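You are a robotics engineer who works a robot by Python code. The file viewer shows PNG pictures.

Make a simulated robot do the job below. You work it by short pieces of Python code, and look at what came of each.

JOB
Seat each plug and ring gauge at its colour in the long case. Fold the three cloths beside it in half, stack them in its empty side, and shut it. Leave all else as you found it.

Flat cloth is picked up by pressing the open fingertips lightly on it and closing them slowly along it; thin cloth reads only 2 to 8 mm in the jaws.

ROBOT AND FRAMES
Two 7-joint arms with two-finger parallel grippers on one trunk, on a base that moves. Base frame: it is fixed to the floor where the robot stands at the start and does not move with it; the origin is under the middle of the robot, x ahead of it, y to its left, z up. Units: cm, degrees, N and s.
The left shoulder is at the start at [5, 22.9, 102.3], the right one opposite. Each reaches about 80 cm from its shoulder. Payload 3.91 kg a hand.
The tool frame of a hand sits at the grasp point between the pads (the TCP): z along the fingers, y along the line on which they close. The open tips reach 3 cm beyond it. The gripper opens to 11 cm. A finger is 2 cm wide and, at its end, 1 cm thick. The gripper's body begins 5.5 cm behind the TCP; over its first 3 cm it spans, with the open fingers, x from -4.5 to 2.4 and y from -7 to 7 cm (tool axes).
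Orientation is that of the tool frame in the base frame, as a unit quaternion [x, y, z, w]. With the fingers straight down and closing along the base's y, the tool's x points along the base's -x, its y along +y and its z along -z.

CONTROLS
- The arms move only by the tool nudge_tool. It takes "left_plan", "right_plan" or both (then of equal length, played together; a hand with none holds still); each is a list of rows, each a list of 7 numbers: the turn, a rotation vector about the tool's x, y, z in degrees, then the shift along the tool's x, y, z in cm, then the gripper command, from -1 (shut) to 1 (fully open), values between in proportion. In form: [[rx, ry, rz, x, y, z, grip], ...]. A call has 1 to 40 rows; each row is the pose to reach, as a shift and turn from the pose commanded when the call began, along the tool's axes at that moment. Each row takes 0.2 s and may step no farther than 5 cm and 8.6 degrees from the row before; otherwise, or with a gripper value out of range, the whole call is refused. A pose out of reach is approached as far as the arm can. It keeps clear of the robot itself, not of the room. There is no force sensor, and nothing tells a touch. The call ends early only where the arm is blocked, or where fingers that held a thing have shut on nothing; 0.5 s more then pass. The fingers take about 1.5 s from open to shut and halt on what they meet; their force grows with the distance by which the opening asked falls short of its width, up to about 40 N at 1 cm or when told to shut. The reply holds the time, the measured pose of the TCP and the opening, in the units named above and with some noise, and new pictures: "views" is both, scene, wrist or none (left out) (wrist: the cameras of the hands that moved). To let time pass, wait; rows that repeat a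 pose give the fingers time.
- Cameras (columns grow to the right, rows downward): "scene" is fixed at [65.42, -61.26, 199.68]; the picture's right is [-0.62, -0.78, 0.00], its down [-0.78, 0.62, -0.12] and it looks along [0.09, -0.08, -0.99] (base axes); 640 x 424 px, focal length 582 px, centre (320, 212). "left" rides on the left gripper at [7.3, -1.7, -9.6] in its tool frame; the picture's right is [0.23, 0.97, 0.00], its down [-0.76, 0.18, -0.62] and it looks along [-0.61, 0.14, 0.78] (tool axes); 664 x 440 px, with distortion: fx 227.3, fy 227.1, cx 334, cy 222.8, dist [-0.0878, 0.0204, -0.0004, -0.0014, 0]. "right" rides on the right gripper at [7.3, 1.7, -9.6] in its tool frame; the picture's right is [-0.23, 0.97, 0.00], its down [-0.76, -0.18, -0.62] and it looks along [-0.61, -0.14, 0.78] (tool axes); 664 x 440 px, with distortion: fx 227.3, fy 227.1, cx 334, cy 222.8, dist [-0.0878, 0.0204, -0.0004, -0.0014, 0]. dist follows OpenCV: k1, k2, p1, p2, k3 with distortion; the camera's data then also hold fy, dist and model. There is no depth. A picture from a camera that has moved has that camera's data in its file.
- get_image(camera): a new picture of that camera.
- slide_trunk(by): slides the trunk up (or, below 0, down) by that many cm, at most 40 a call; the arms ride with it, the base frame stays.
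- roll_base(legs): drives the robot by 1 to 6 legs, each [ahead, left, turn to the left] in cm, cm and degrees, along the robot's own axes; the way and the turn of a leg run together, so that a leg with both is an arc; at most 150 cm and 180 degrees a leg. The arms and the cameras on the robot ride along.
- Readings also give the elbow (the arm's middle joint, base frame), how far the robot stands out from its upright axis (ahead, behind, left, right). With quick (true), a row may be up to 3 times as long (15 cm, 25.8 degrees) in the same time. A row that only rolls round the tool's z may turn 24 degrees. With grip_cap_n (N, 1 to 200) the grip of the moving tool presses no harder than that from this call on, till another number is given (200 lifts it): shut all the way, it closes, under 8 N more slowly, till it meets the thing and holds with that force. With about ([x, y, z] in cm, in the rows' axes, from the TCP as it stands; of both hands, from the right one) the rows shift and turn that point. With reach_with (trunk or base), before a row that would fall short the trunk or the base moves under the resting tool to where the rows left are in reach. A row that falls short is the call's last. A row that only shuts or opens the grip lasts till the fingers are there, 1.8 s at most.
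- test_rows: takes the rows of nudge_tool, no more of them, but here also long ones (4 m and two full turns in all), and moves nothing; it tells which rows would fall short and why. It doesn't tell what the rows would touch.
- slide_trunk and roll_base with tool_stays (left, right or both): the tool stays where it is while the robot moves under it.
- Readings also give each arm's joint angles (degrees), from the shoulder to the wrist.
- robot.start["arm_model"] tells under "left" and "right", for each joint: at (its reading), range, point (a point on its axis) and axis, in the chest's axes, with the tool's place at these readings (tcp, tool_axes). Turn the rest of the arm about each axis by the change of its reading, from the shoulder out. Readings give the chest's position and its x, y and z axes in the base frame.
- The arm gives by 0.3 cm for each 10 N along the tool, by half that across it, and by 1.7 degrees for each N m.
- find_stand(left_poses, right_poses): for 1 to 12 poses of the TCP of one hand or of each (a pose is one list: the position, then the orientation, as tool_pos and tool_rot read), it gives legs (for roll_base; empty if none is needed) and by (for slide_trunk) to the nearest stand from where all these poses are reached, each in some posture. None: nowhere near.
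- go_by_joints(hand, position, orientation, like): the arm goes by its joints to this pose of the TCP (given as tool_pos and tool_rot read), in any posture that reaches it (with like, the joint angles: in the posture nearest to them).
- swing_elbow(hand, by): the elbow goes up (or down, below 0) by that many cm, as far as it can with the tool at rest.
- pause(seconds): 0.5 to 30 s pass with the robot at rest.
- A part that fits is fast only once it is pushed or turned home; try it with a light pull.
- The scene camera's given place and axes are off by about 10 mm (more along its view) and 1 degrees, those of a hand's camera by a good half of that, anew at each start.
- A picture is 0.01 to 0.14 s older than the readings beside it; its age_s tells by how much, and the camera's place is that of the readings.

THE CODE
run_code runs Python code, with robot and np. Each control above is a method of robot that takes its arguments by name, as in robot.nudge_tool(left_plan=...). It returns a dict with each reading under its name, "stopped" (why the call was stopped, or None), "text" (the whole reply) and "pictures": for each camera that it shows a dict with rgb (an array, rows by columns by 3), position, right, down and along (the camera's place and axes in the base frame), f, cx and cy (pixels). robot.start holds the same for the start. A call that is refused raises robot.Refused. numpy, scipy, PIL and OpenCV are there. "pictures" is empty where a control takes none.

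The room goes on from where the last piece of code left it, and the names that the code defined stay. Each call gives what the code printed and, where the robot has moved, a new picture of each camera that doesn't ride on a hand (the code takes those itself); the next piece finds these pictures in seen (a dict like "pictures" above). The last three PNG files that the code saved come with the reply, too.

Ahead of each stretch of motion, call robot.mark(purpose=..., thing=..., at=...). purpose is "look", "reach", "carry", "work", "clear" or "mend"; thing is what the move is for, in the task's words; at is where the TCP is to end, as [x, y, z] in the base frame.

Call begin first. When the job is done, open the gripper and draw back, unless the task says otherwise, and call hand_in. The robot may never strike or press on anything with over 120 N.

Request:
begin()

```text
The code runs in /workdir/runs/start0.
time: 0.0
left_tool_pos: [41.73, 3.06, 113.61]
left_tool_rot: [0.003, 1.0, 0.002, -0.003]
left_grip_width: 10.99
left_joint angles: [140.9, 10.9, -108.4, 72.1, 139.2, -100.5, 56.9]
left_elbow: [24.89, 26.89, 125.8]
right_tool_pos: [34.56, -33.59, 106.92]
right_tool_rot: [0.0, 1.0, -0.003, -0.004]
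right_grip_width: 10.99
right_joint angles: [161.5, 62.7, -131.4, 107.2, -55.8, 106.5, -142.0]
right_elbow: [11.23, -49.81, 116.6]
trunk travel left (down, up): [-24.3, 26.0]
robot x, y, heading: [-0.05, -0.13, -0.2]
stands out: [46.0, 30.0, 34.0, 57.0]
chest position: [-0.01, -0.0, 102.28]
chest axes: [[1.0, 0.0, 0.0], [0.0, 1.0, 0.0], [0.0, 0.0, 1.0]]
at 0 s; pictures: scene
```

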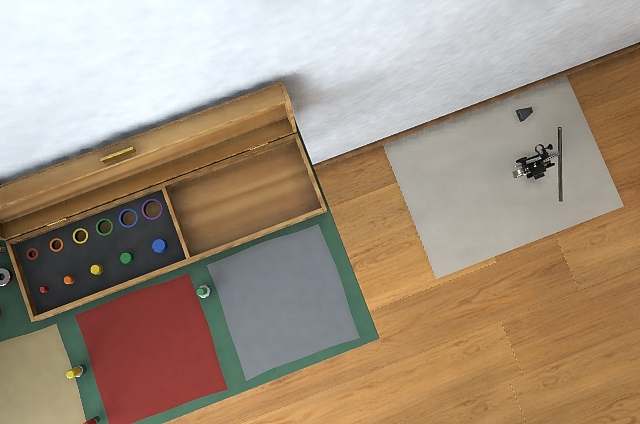

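```python
import numpy as np, cv2
from PIL import Image
print(robot.start.keys())
print(robot.start['arm_model'])
for k,v in robot.start['pictures'].items():
    print(k,{a:b for a,b in v.items() if a!='rgb'})
P={}
for c in ['scene','left','right']:
    r=robot.get_image(camera=c)
    p=r['pictures'][c];P[c]=p
    print(c,{a:b for a,b in p.items() if a!='rgb'})
    im=Image.fromarray(p['rgb']); im=im.resize((im.width*2,im.height*2),Image.LANCZOS); im.save(c+'.png')
print(r['text'])
```

```text
dict_keys(['stopped', 'text', 'time', 'left_tool_pos', 'left_tool_rot', 'left_grip_width', 'left_joint angles', 'left_elbow', 'right_tool_pos', 'right_tool_rot', 'right_grip_width', 'right_joint angles', 'right_elbow', 'trunk travel left (down, up)', 'robot x, y, heading', 'stands out', 'chest position', 'chest axes', 'pictures', 'arm_model'])
{'left': {'at': [140.92, 10.93, -108.44, 72.06, 139.21, -100.54, 56.89], 'range': [[-66.0, 170.0], [-23.0, 147.0], [-147.0, 147.0], [2.0, 144.0], [-164.0, 164.0], [-115.0, 115.0], [-172.0, 172.0]], 'point': [[5.0, 16.46, 0.0], [5.0, 22.9, 0.0], [10.76, 24.66, 7.09], [24.91, 26.91, 23.51], [30.97, 19.9, 26.7], [41.83, 3.01, 30.33], [41.8, 3.03, 24.83]], 'axis': [[0.0, -1.0, 0.0], [-0.7762, 0.0, 0.6305], [-0.619, -0.1895, -0.7621], [0.6985, 0.3106, -0.6446], [-0.5321, 0.8278, -0.1778], [-0.8414, -0.5404, 0.0024], [0.0048, -0.0031, 1.0]], 'slides': [False, False, False, False, False, False, False], 'tcp': [41.74, 3.07, 11.33], 'tool_axes': [[-1.0, 0.007, 0.0048], [0.007, 1.0, 0.0031], [-0.0048, 0.0031, -1.0]]}, 'right': {'at': [161.47, 62.73, -131.36, 107.24, -55.77, 106.45, -141.98], 'range': [[-66.0, 170.0], [-23.0, 147.0], [-147.0, 147.0], [2.0, 144.0], [-164.0, 164.0], [-115.0, 115.0], [-172.0, 172.0]], 'point': [[5.0, -16.46, 0.0], [5.0, -22.9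, 0.0], [6.35, -31.17, 4.04], [11.19, -49.77, 14.32], [19.24, -45.58, 18.03], [34.7, -33.5, 23.64], [34.66, -33.53, 18.14]], 'axis': [[0.0, -1.0, 0.0], [0.9482, 0.0, -0.3177], [0.1456, -0.8888, 0.4345], [-0.5251, 0.3028, 0.7953], [0.7576, 0.592, 0.2749], [-0.6158, 0.7879, 0.0007], [-0.0073, -0.0049, -1.0]], 'slides': [False, False, False, False, False, False, False], 'tcp': [34.56, -33.59, 4.64], 'tool_axes': [[-1.0, 0.0002, 0.0073], [0.0001, 1.0, -0.0049], [-0.0073, -0.0049, -1.0]]}}
scene {'position': array([ 65.42, -61.26, 199.68]), 'right': array([-0.6239, -0.7815,  0.    ]), 'down': array([-0.7758,  0.6193, -0.1204]), 'along': array([ 0.0941, -0.0751, -0.9927]), 'f': 582.5, 'cx': 320.0, 'cy': 212.0, 'age_s': 0.025}
right {'position': array([ 27.37, -31.89, 116.59]), 'right': array([ 0.2283,  0.9736, -0.0066]), 'down': array([ 0.7667, -0.1756,  0.6175]), 'along': array([ 0.6   , -0.1461, -0.7866]), 'f': 227.3, 'cx': 334.0, 'cy': 222.8, 'fy': 227.1, 'dist': array([-0.0878,  0.0204, -0.0004, -0.0014,  0.    ]), 'model': 'radial', 'age_s': 0.025}
left {'position': array([ 34.51,   1.39, 123.14]), 'right': array([-0.2195,  0.9756,  0.0045]), 'down': array([0.7668, 0.1697, 0.6189]), 'along': array([ 0.6031,  0.1393, -0.7854]), 'f': 227.3, 'cx': 334.0, 'cy': 222.8, 'fy': 227.1, 'dist': array([-0.0878,  0.0204, -0.0004, -0.0014,  0.    ]), 'model': 'radial', 'age_s': 0.025}
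scene {'position': array([ 65.42, -61.26, 199.68]), 'right': array([-0.6239, -0.7815,  0.    ]), 'down': array([-0.7758,  0.6193, -0.1204]), 'along': array([ 0.0941, -0.0751, -0.9927]), 'f': 582.5, 'cx': 320.0, 'cy': 212.0, 'age_s': 0.025}
left {'position': array([ 34.51,   1.39, 123.14]), 'right': array([-0.2195,  0.9756,  0.0045]), 'down': array([0.7668, 0.1697, 0.6189]), 'along': array([ 0.6031,  0.1393, -0.7854]), 'f': 227.3, 'cx': 334.0, 'cy': 222.8, 'fy': 227.1, 'dist': array([-0.0878,  0.0204, -0.0004, -0.0014,  0.    ]), 'model': 'radial', 'age_s': 0.025}
right {'position': array([ 27.37, -31.89, 116.59]), 'right': array([ 0.2283,  0.9736, -0.0066]), 'down': array([ 0.7667, -0.1756,  0.6175]), 'along': array([ 0.6   , -0.1461, -0.7866]), 'f': 227.3, 'cx': 334.0, 'cy': 222.8, 'fy': 227.1, 'dist': array([-0.0878,  0.0204, -0.0004, -0.0014,  0.    ]), 'model': 'radial', 'age_s': 0.025}
taken
at 0 s; pictures: scene.png, left.png, right.png
```

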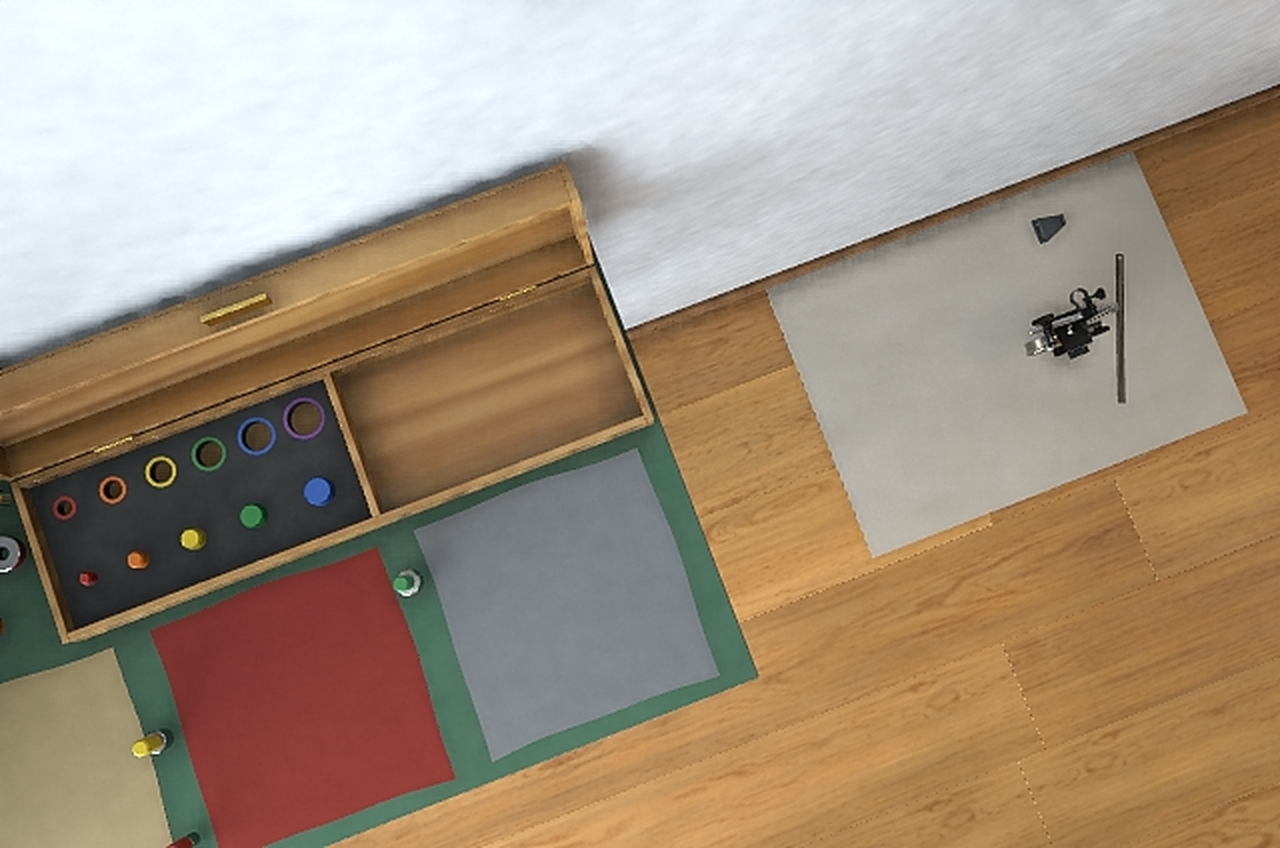

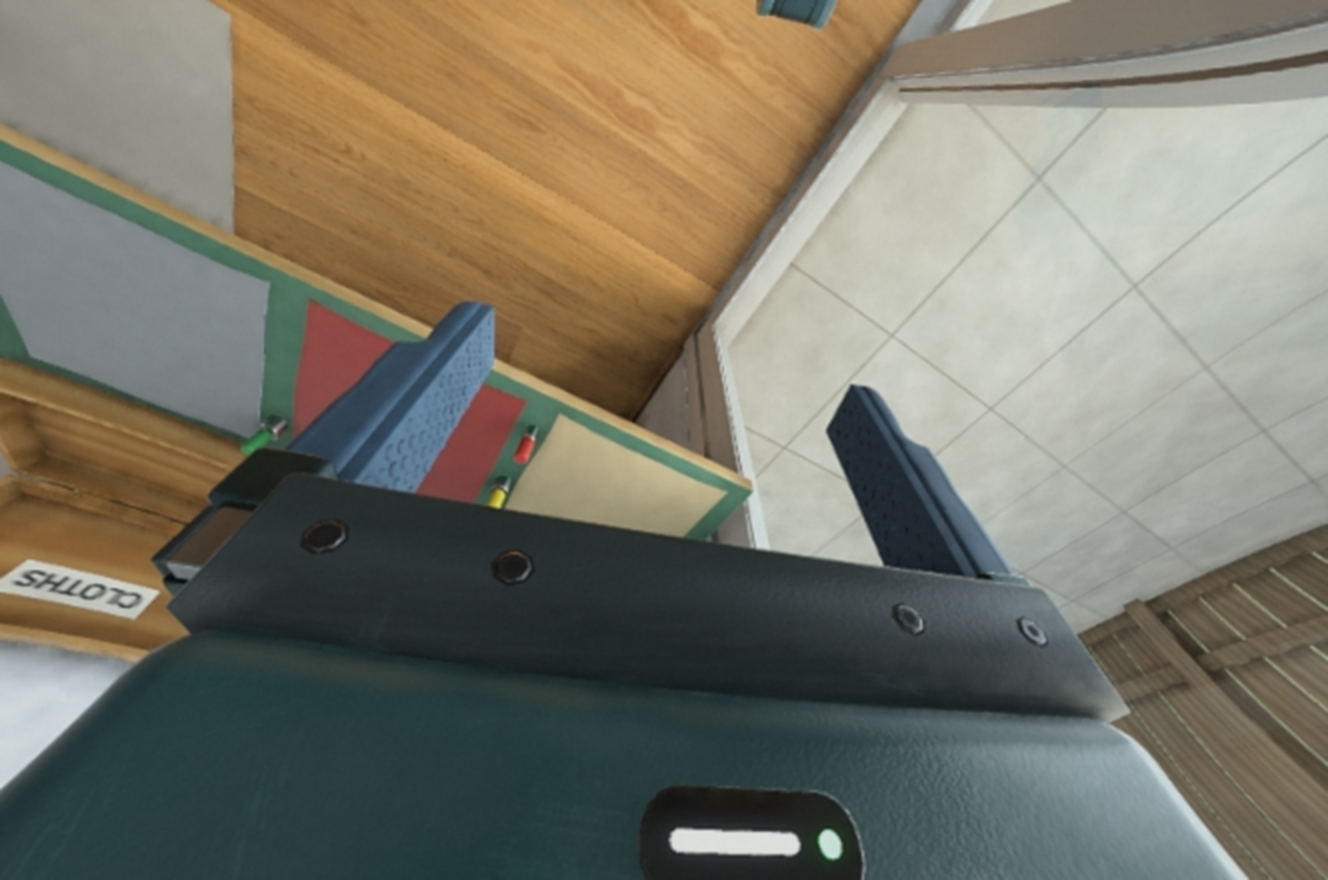

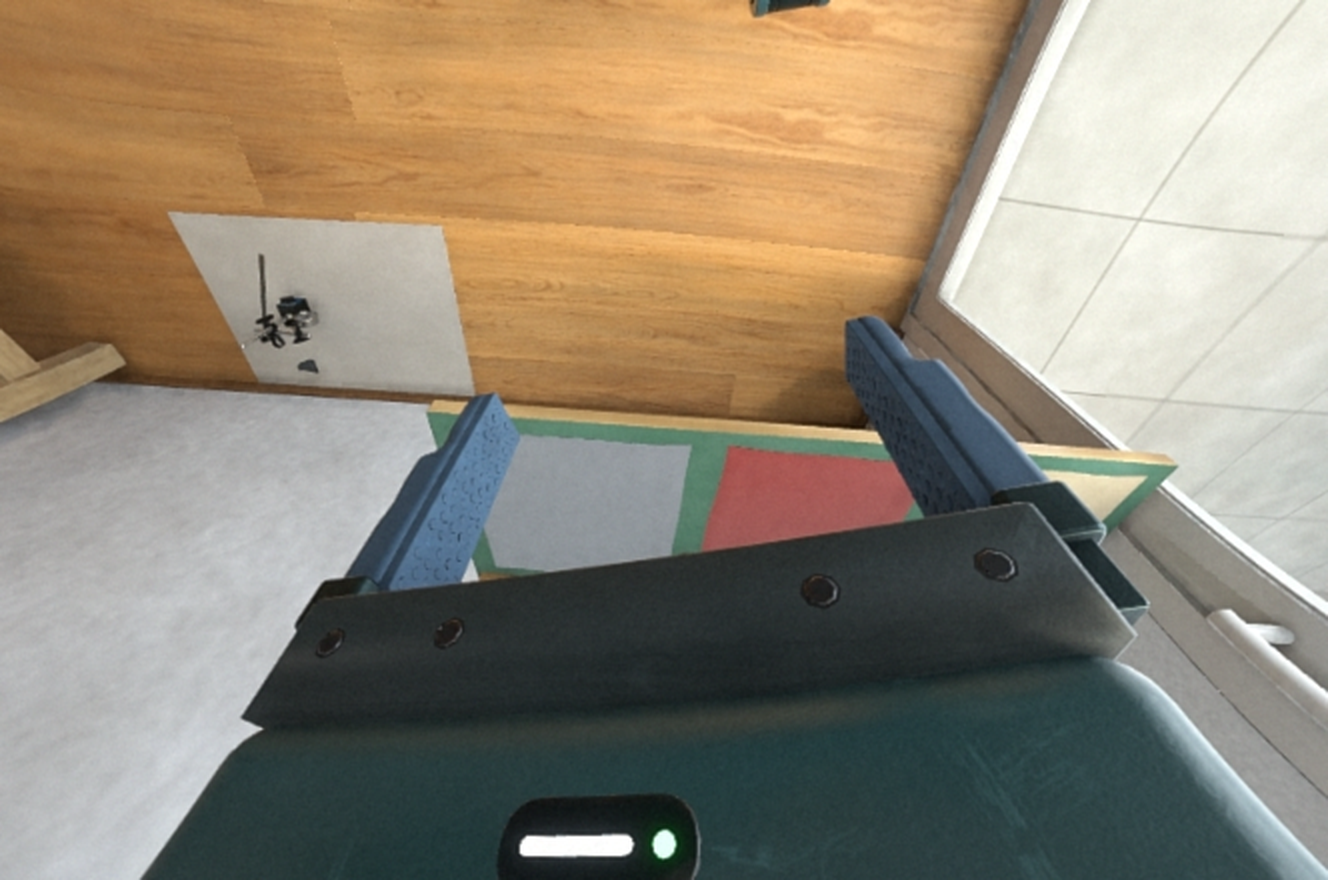

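```python
from scipy.spatial.transform import Rotation as Rot, Slerp
def ray(p,u,v):
    if 'dist' in p:
        K=np.array([[p['f'],0,p['cx']],[0,p['fy'],p['cy']],[0,0,1]])
        xy=cv2.undistortPointsIter(np.array([[[u,v]]],float),K,np.array(p['dist'],float),None,None,(3,100,1e-9))[0,0]
    else: xy=((u-p['cx'])/p['f'],(v-p['cy'])/p['f'])
    d=np.array(p['along'])+xy[0]*np.array(p['right'])+xy[1]*np.array(p['down'])
    return np.array(p['position'],float),d/np.linalg.norm(d)
def onz(p,u,v,z):
    o,d=ray(p,u,v); return o+d*(z-o[2])/d[2]
def proj(p,X):
    X=np.atleast_2d(X)-p['position']
    c=np.stack([X@p['right'],X@p['down'],X@p['along']],1)
    if 'dist' in p:
        K=np.array([[p['f'],0,p['cx']],[0,p['fy'],p['cy']],[0,0,1]])
        return cv2.projectPoints(c,np.zeros(3),np.zeros(3),K,np.array(p['dist'],float))[0][:,0]
    return c[:,:2]/c[:,2:]*p['f']+[p['cx'],p['cy']]
def tri(obs):
    A=np.zeros((3,3));b=np.zeros(3);R=[]
    for p,u,v in obs:
        o,d=ray(p,u,v);M=np.eye(3)-np.outer(d,d);A+=M;b+=M@o;R.append((o,M))
    X=np.linalg.solve(A,b)
    return X.round(2),[round(float(np.linalg.norm(M@(X-o))),2) for o,M in R]
S,L,Rr=P['scene'],P['left'],P['right']
print('grey front left',tri([(S,493/2,760/2),(L,269/2,282/2),(Rr,692/2,446/2)]))
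print('red front right',tri([(S,454/2,777/2),(L,309/2,298/2),(Rr,728/2,447/2)]))
print('table FR',tri([(S,757/2,679/2),(Rr,428/2,413/2)]))
print('table FL',tri([(L,752/2,489/2),(Rr,1177/2,466/2)]))
print('tan FL',tri([(L,727/2,492/2),(Rr,1146/2,477/2)]))
print('mat',tri([(S,873/2,557/2),(L,231/2,15/2),(Rr,441/2,226/2)]))
def crop(p,x0,y0,x1,y1,s,name):
    im=Image.fromarray(p['rgb'][y0:y1,x0:x1]);im=im.resize((im.width*s,im.height*s),Image.BICUBIC);im.save(name)
crop(S,0,130,240,424,4,'a.png')
crop(L,0,120,400,340,3,'b.png')
```

```text
grey front left (array([ 58.79, -36.99,  75.96]), [0.5, 0.73, 0.29])
red front right (array([ 59.89, -32.93,  75.94]), [0.59, 0.77, 0.2])
table FR (array([ 48.27, -63.75,  76.1 ]), [0.48, 0.48])
table FL (array([75.67, 23.11, 76.36]), [0.1, 0.1])
tan FL (array([76.91, 19.79, 76.35]), [0.03, 0.03])
mat (array([ 38.96, -95.08,  -7.29]), [2.06, 1.25, 0.85])
at 0 s; pictures: a.png, b.png
```

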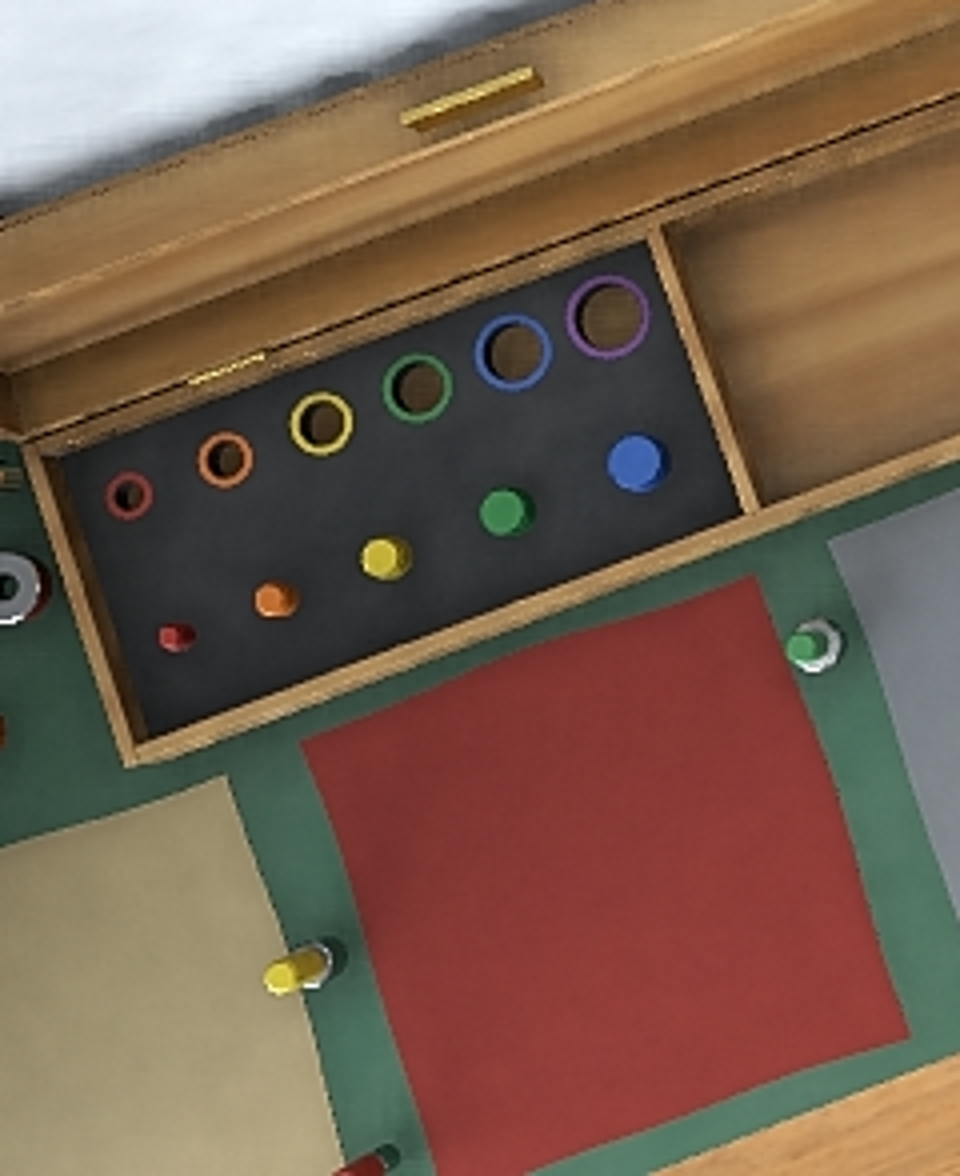

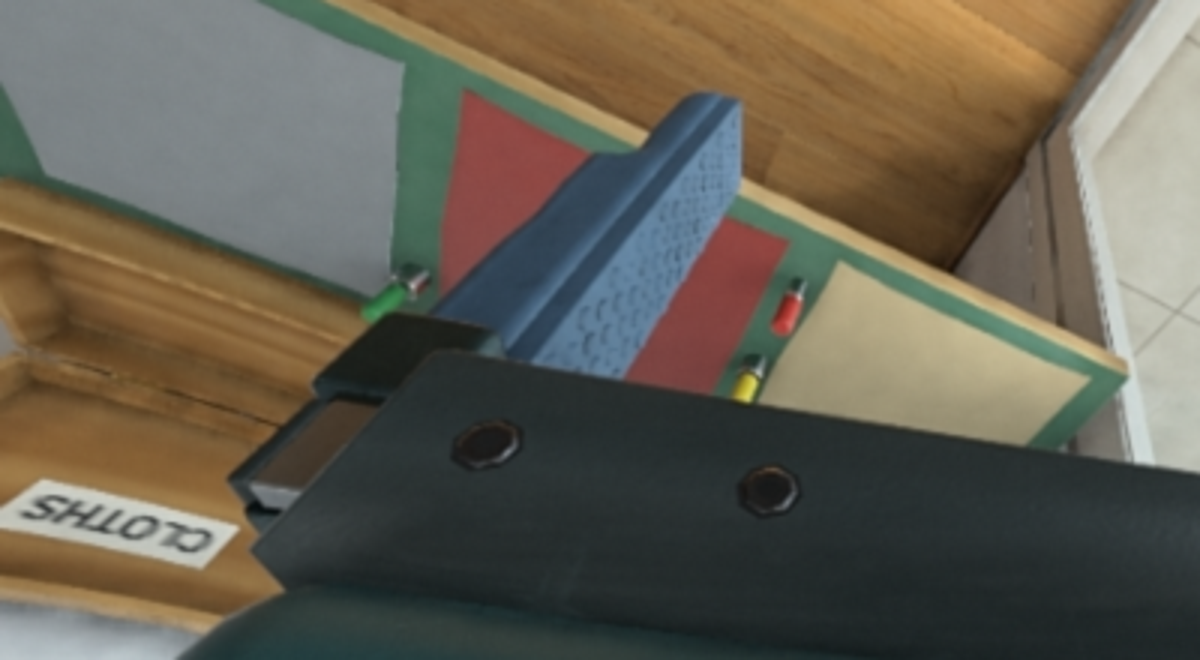

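```python
ZT=76.0
for n,(u,v) in dict(FR=(757,679),e2=(345,847),caseFL=(66,641),caseFR=(654,421),caseBR=(596,264),caseBL=(12,482)).items():
    print(n,onz(S,u/2,v/2,ZT).round(1),onz(S,u/2,v/2,ZT+4).round(1))
TH=np.radians(-17.3)
O=np.array([48.3,-63.7,0.]); EU=np.array([np.cos(TH),np.sin(TH),0]); EV=np.array([-np.sin(TH),np.cos(TH),0]); EZ=np.array([0,0,1.])
def W(u,v,z): return O+u*EU+v*EV+z*EZ
def T(X): X=np.array(X,float)-O; return np.array([X@EU,X@EV,X@EZ])
def ortho(p,z,u0,u1,v0,v1,s,name=None,grid=5):
    # picture: up = +u, left = +v
    vs=v1-(np.arange(int((v1-v0)*s))+.5)/s; us=u1-(np.arange(int((u1-u0)*s))+.5)/s
    V,U=np.meshgrid(vs,us)
    X=O+U[...,None]*EU+V[...,None]*EV+z*EZ
    X=X.reshape(-1,3)-p['position']
    c=np.stack([X@p['right'],X@p['down'],X@p['along']],1)
    bad=c[:,2]<0.1
    x=c[:,0]/np.maximum(c[:,2],.1);y=c[:,1]/np.maximum(c[:,2],.1)
    if 'dist' in p:
        k1,k2,p1,p2,_=p['dist'];r2=x*x+y*y;f=1+k1*r2+k2*r2*r2
        x,y=x*f+2*p1*x*y+p2*(r2+2*x*x),y*f+p1*(r2+2*y*y)+2*p2*x*y
    mx=x*p['f']+p['cx'];my=y*p.get('fy',p['f'])+p['cy'];mx[bad]=-10
    im=cv2.remap(np.ascontiguousarray(p['rgb']),mx.reshape(U.shape).astype('f4'),my.reshape(U.shape).astype('f4'),cv2.INTER_CUBIC)
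    if grid:
        for u in np.arange(np.ceil(u0/grid)*grid,u1,grid):
            y_=int((u1-u)*s);cv2.line(im,(0,y_),(8,y_),(255,0,255),1);cv2.putText(im,'%g'%u,(10,y_+4),0,.4,(255,0,255),1)
            for v in np.arange(np.ceil(v0/grid)*grid,v1,grid):
                cv2.drawMarker(im,(int((v1-v)*s),y_),(255,0,255),cv2.MARKER_CROSS,5,1)
        for v in np.arange(np.ceil(v0/grid)*grid,v1,grid):
            x_=int((v1-v)*s);cv2.putText(im,'%g'%v,(x_-8,12),0,.4,(255,0,255),1)
    if name: Image.fromarray(im).save(name)
    return im
ortho(S,ZT,-5,65,-5,95,13,'a.png');ortho(L,ZT,-5,65,-5,115,10,'b.png');ortho(Rr,ZT,-5,65,-5,115,10,'c.png')
print(T([0,0,0]))
```

```text
FR [ 48.6 -63.4  76. ] [ 49.2 -63.4  80. ]
e2 [ 61.9 -19.8  76. ] [ 62.  -21.1  80. ]
caseFL [96.7 -9.4 76. ] [ 95.7 -11.1  80. ]
caseFR [ 76.5 -72.   76. ] [ 76.1 -71.6  80. ]
caseBR [ 93.8 -77.8  76. ] [ 92.9 -77.3  80. ]
caseBL [113.9 -14.6  76. ] [112.4 -16.1  80. ]
[-65.05772609  46.45505651   0.        ]
at 0 s; pictures: a.png, b.png, c.png
```

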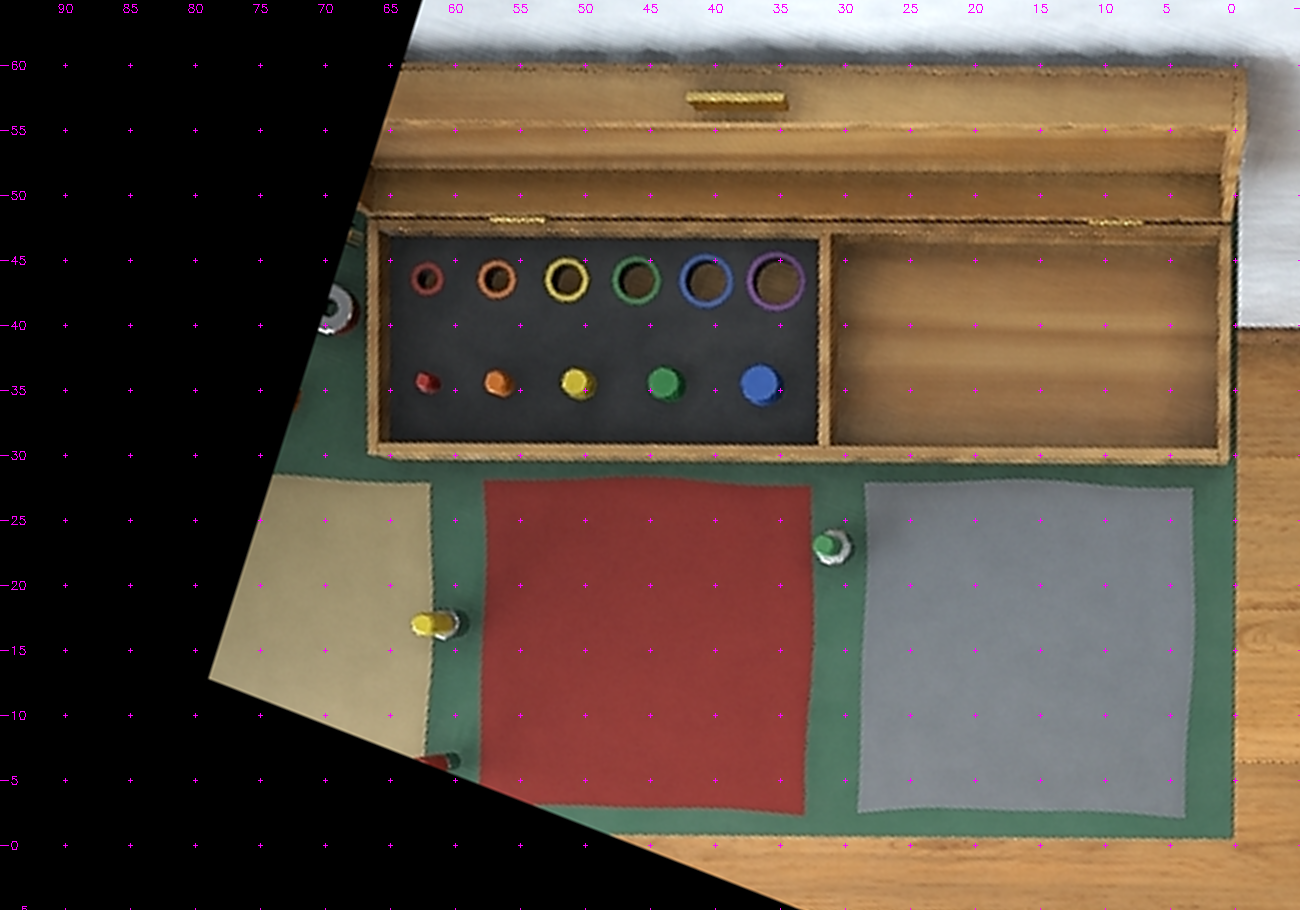

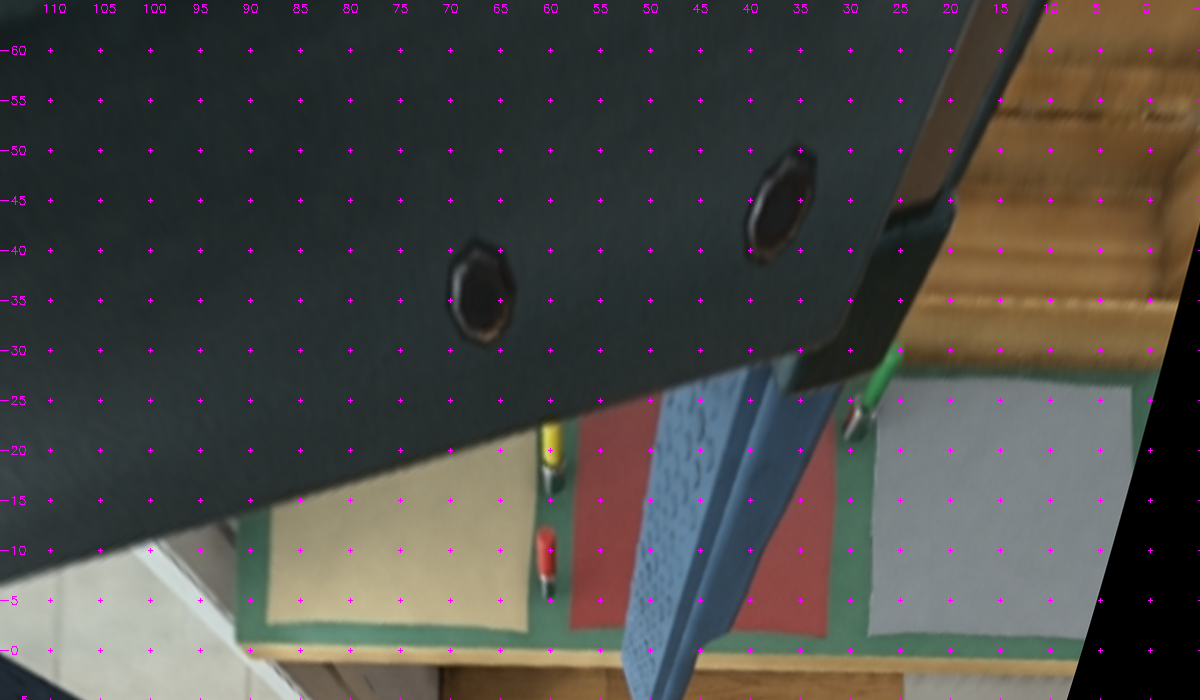

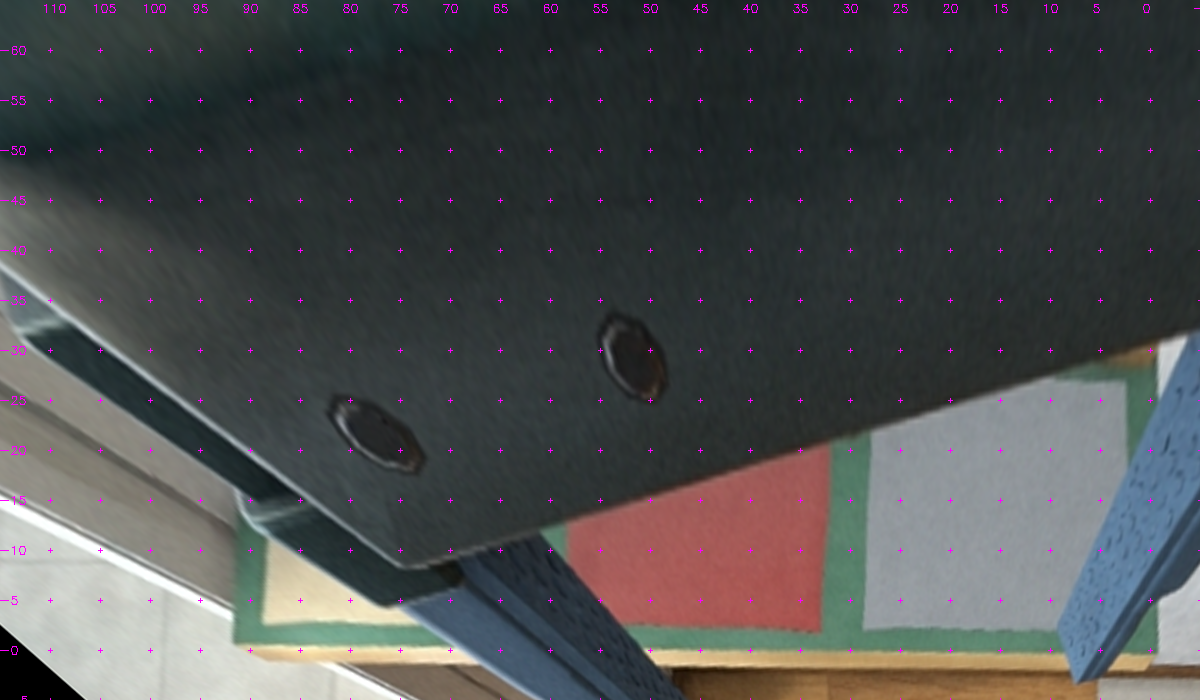

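```python
for n,p,u,v in [('L',L,760,14),('L',L,825,27),('R',Rr,753,15),('R',Rr,828,5)]:
    print(n,onz(p,u/2,v/2,0).round(1),onz(p,u/2,v/2,10).round(1),onz(p,u/2,v/2,20).round(1))
ortho(L,0,-70,70,-20,160,6,'a.png',10);ortho(Rr,0,-70,70,-60,120,6,'b.png',10)
def Rtool(tilt=0,yaw=0):
    # fingers down, closing along v; tilt>0: tips point away from robot; yaw about vertical
    R0=Rot.from_matrix(np.array([[-1,0,0],[0,1,0],[0,0,-1.]]))
    return Rot.from_euler('z',TH+np.radians(yaw))*Rot.from_euler('y',-np.radians(tilt))*R0
print(Rtool(25).as_matrix().round(2))
def pose(u,v,z,tilt=0,yaw=0): return list(W(u,v,z))+list(Rtool(tilt,yaw).as_quat())
r=robot.find_stand(left_poses=[pose(43,61,82,25),pose(43,36,82,25),pose(45,85,78,25),pose(5,60,79,25),pose(3,85,78,0)],right_poses=[pose(43,5,82,25),pose(23,30,80,25),pose(3,5,78,0),pose(50,38,100,45)])
print(r['text'])
```

```text
L [14.6 17.   0. ] [16.2 15.8 10. ] [17.8 14.5 20. ]
L [13.3 31.   0. ] [15.  28.6 10. ] [16.7 26.2 20. ]
R [ 16.2 -12.9   0. ] [ 17.2 -14.6  10. ] [ 18.1 -16.2  20. ]
R [17.7  1.5  0. ] [18.6 -1.3 10. ] [19.4 -4.2 20. ]
[[-0.87  0.3   0.4 ]
 [ 0.27  0.95 -0.13]
 [-0.42  0.   -0.91]]
legs: None
by: None
at 0 s; pictures: scene, a.png, b.png
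```

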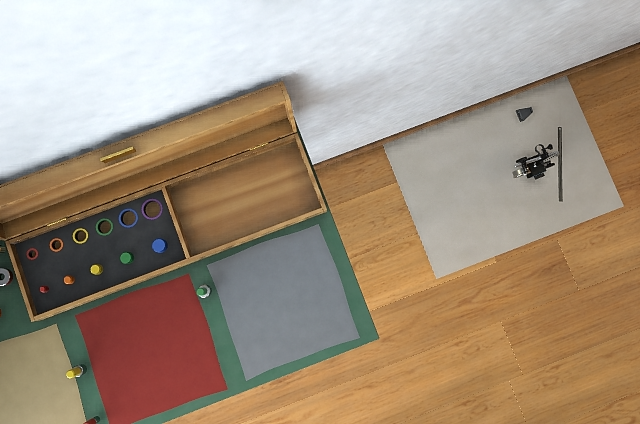

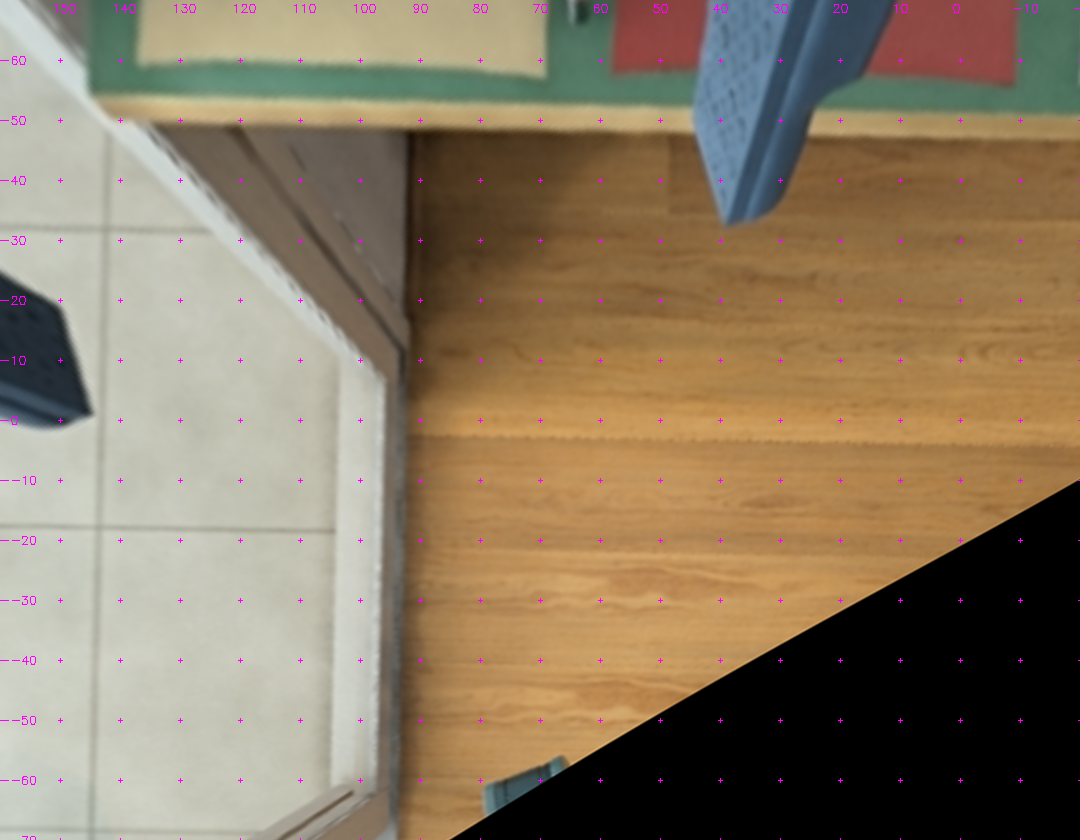

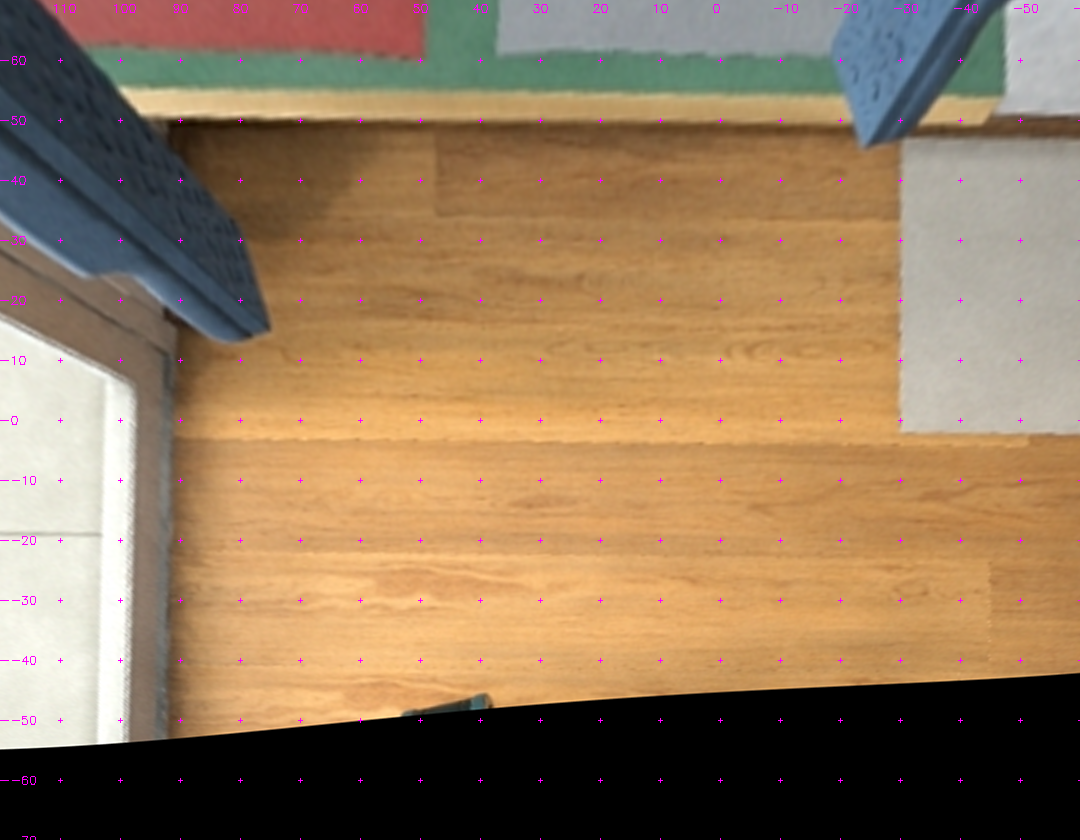

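```python
ST=robot.start
def upd(r):
    global ST
    if 'left_tool_pos' in r: ST=r
    return r
def leg_to(u,v,hd=None):
    x,y,h=ST['robot x, y, heading']; h=np.radians(h)
    hd=TH if hd is None else hd
    d=W(u,v,0)[:2]-[x,y]; th=hd-h
    a=-(h+th/2); k=1 if abs(th)<1e-6 else (th/2)/np.sin(th/2)
    return [float(k*(np.cos(a)*d[0]-np.sin(a)*d[1])),float(k*(np.sin(a)*d[0]+np.cos(a)*d[1])),float(np.degrees(th))]
def snap(c):
    return robot.get_image(camera=c)['pictures'][c]
def save(p,name,s=2,rot=True):
    a=p['rgb'][::-1,::-1] if rot and 'dist' in p else p['rgb']
    Image.fromarray(np.ascontiguousarray(a)).resize((a.shape[1]*s,a.shape[0]*s),Image.BICUBIC).save(name)
lg=leg_to(-26,44);print(lg)
robot.mark(purpose='reach',thing='plug and ring gauges on the bench',at=[float(x) for x in W(15.7,47,113.6)])
r=upd(robot.roll_base(legs=[lg]));print(r['text'])
print(T(list(r['robot x, y, heading'][:2])+[0]))
L1=snap('left');R1=snap('right')
save(L1,'a.png',rot=False);save(R1,'b.png',rot=False);ortho(L1,ZT,-5,60,-5,100,12,'c.png')
```

```text
[38.43077339107461, -8.128621121999078, -17.1]
time: 2.7
left_tool_pos: [77.5, -23.1, 113.6]
left_tool_rot: [0.153, 0.988, 0.002, -0.002]
left_grip_width: 10.99
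left_joint angles: [140.9, 10.9, -108.4, 72.1, 139.2, -100.5, 56.9]
left_elbow: [68.49, 4.67, 125.81]
right_tool_pos: [59.81, -56.0, 106.91]
right_tool_rot: [0.15, 0.989, -0.002, -0.004]
right_grip_width: 10.99
right_joint angles: [161.5, 62.7, -131.4, 107.2, -55.8, 106.5, -142.0]
right_elbow: [32.7, -64.5, 116.61]
trunk travel left (down, up): [-24.3, 26.0]
robot x, y, heading: [37.03, -13.94, -17.2]
stands out: [46.0, 30.0, 34.0, 57.0]
chest position: [36.73, -13.7, 102.29]
chest axes: [[0.9552, -0.296, -0.0002], [0.296, 0.9552, 0.0001], [0.0002, -0.0002, 1.0]]
[-25.55752794  44.15748255   0.        ]
at 3 s; pictures: scene, a.png, b.png, c.png
```

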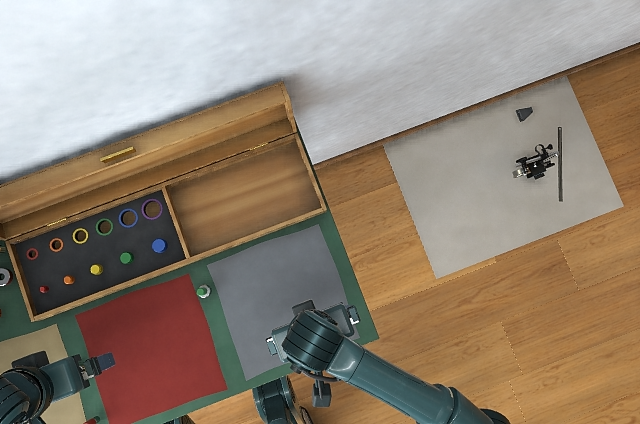

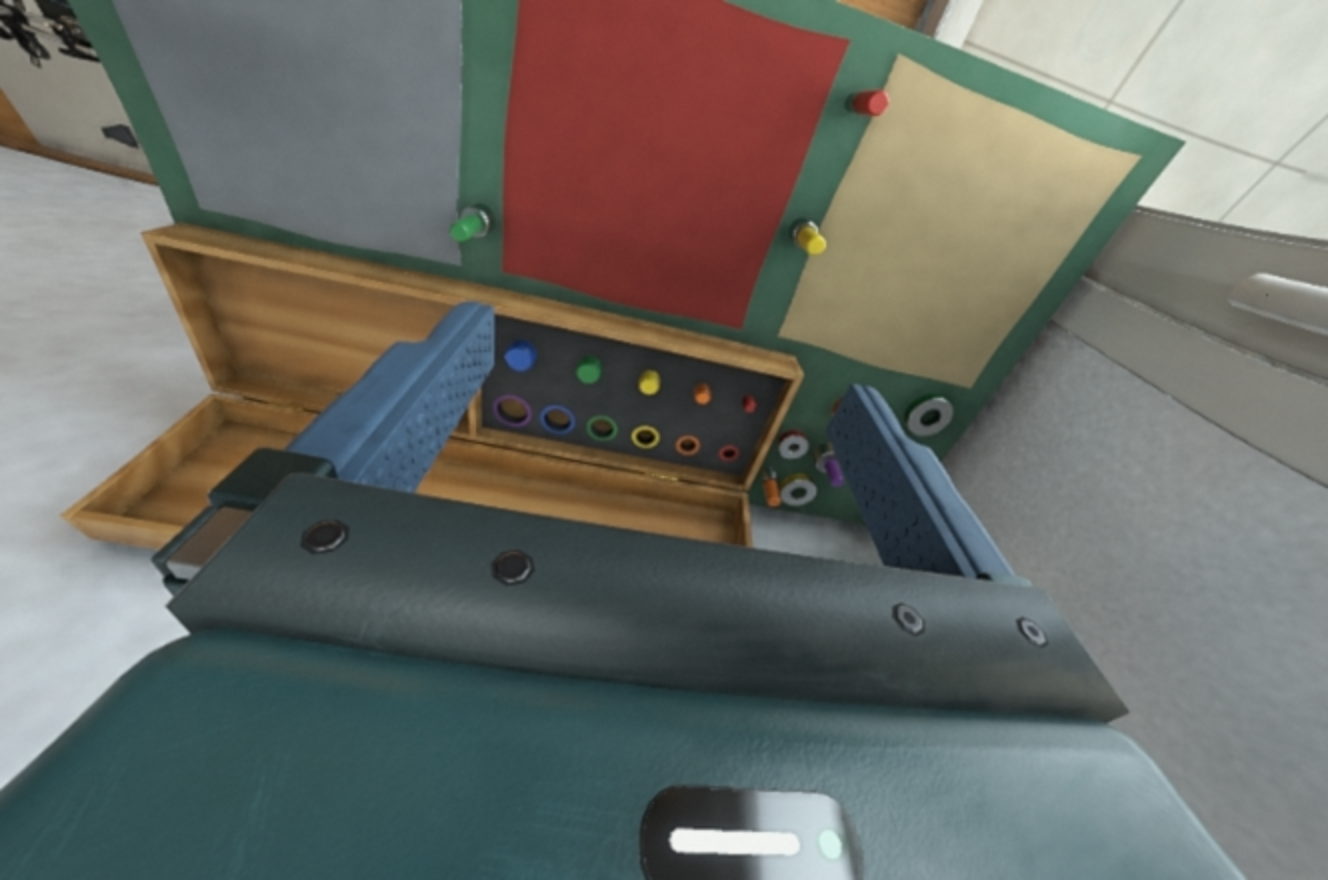

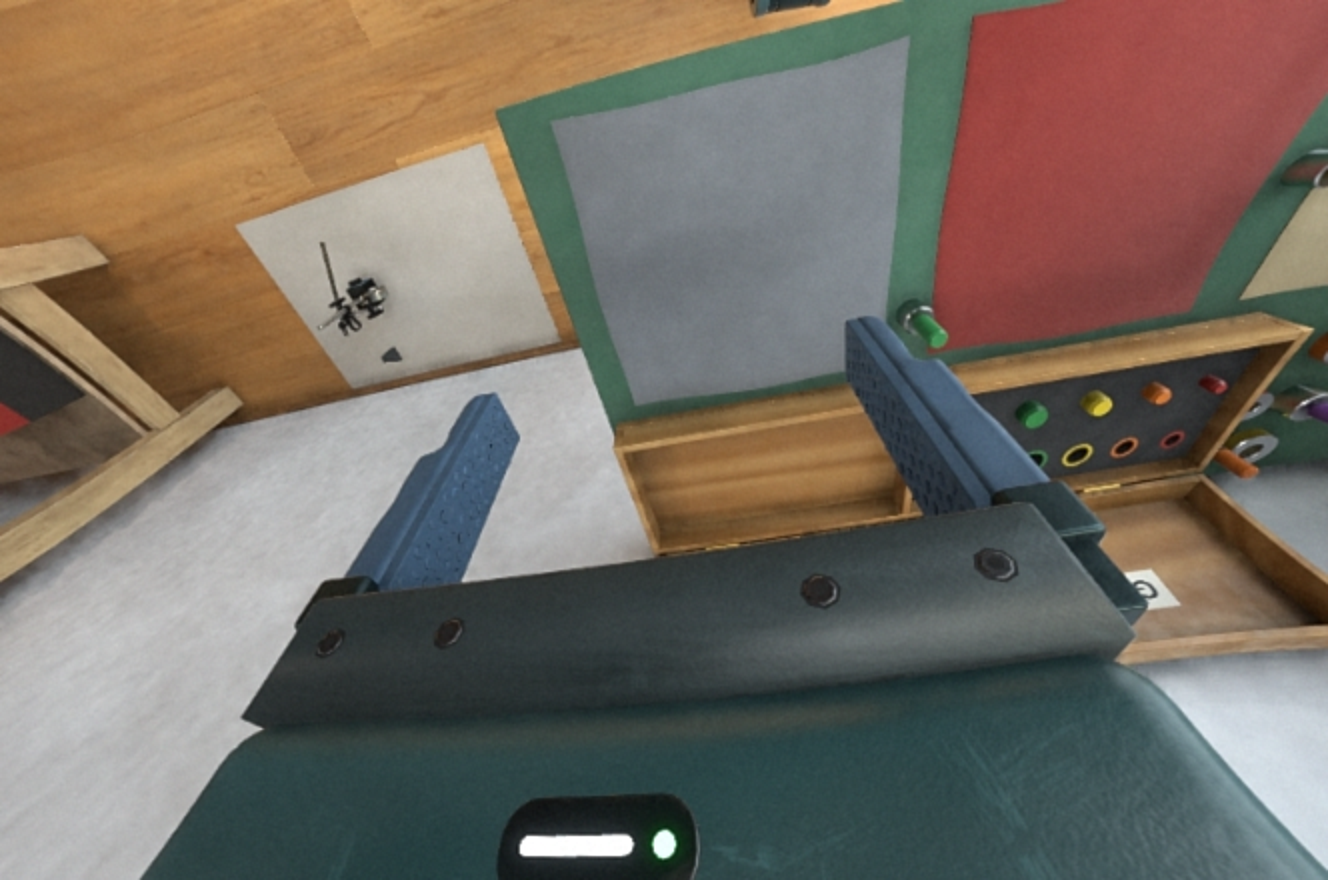

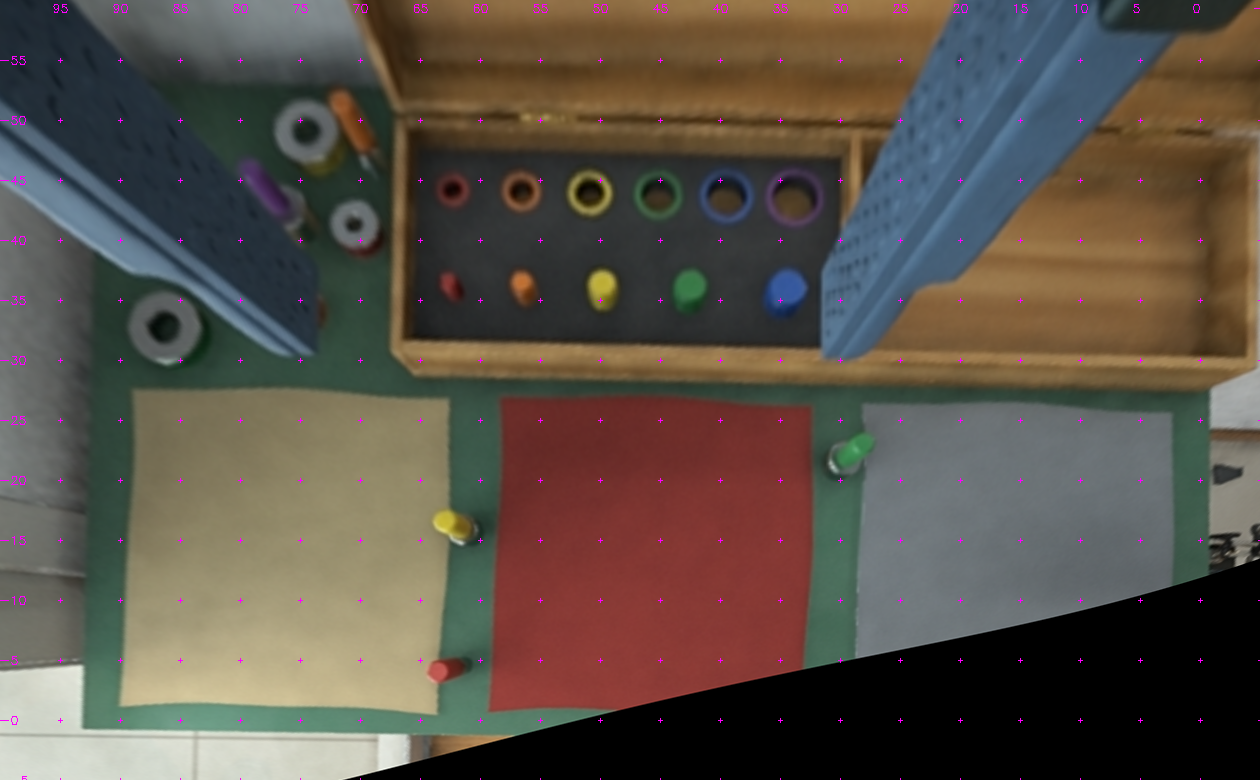

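```python
AM=robot.start['arm_model']
def chest(st=None):
    st=st or ST
    return np.array(st['chest position']),np.array(st['chest axes']).T
def fk(h,q):
    m=AM[h];R=np.eye(3);t=np.zeros(3);pts=[];axs=[]
    for i in range(7):
        p=np.array(m['point'][i]);a=np.array(m['axis'][i]);a=a/np.linalg.norm(a)
        pts.append(R@p+t);axs.append(R@a)
        Ri=Rot.from_rotvec(a*np.radians(q[i]-m['at'][i])).as_matrix()
        t=R@(p-Ri@p)+t;R=R@Ri
    return R@np.array(m['tcp'])+t,R@np.array(m['tool_axes']).T,np.array(pts),np.array(axs)
def cur(h,st=None):
    st=st or ST
    return np.array(st[h+'_tool_pos'],float),Rot.from_quat(st[h+'_tool_rot'])
def rel_rows(p0,R0,poses):
    rows=[]
    for p,R,g in poses:
        rows.append([float(x) for x in list(np.degrees((R0.inv()*R).as_rotvec()))+list(R0.inv().apply(p-p0))+[g]])
    return rows
print('handle',tri([(L1,1232/2,297/2),(Rr,1212/2,615/2)]), T(tri([(L1,1232/2,297/2),(Rr,1212/2,615/2)])[0]))
print('wheel',[T(onz(S,272,385,z)).round(1) for z in (10,20,30)])
p0,R0=cur('right')
ps=[(W(u,40,z),Rtool(0),1) for u,z in [(10,95),(5,76),(2,72),(0,70),(-2,70),(-4,70),(-6,70),(-8,70),(-10,70),(-12,70),(-14,70),(-16,70)]]
r=robot.test_rows(right_plan=rel_rows(p0,R0,ps));print(r['text']);print(r.keys())
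p0,R0=cur('left')
ps=[(W(u,v,z),Rtool(30,y),1) for u,v,z,y in [(5,60,90,0),(5,60,82,0),(5,60,92,0),(43,62,90,0),(43,62,83,0),(43,51,83,0),(43,46,83,0),(43,40,83,0),(43,35,83,0)]]
r=robot.test_rows(left_plan=rel_rows(p0,R0,ps));print(r['text'])
```

```text
handle (array([83.75, 18.27, 92.07]), [0.62, 0.62]) [ 9.47045191 88.80368202 92.07      ]
wheel [array([-8.8, 33.3, 10. ]), array([-7.5, 31.9, 20. ]), array([-6.3, 30.5, 30. ])]
right hand would fall short: row 7, 8, 9, 10, 11, 12 (row 7: the arm would meet the robot's body; short by 0.8 cm and 0.0 degrees; no clear posture reaches the last pose from here; it does with the base -14.1 cm ahead and 14.1 to the left; with reach_with the robot looks for a place from which the rows are in reach)
dict_keys(['stopped', 'text', 'right hand would fall short', 'pictures'])
left hand would fall short: row 1, 2, 3, 9 (row 1: joint 4 at its end (1 is at the shoulder); short by 4.0 cm and 4.0 degrees; no clear posture reaches the last pose from here; it does with the base 10.0 cm ahead and 0.0 to the left; it does with the tool turned by [-24.0, -15.0, -11.0] degrees about the base axes; with reach_with the robot looks for a place from which the rows are in reach)
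at 3 s; pictures: scene
```

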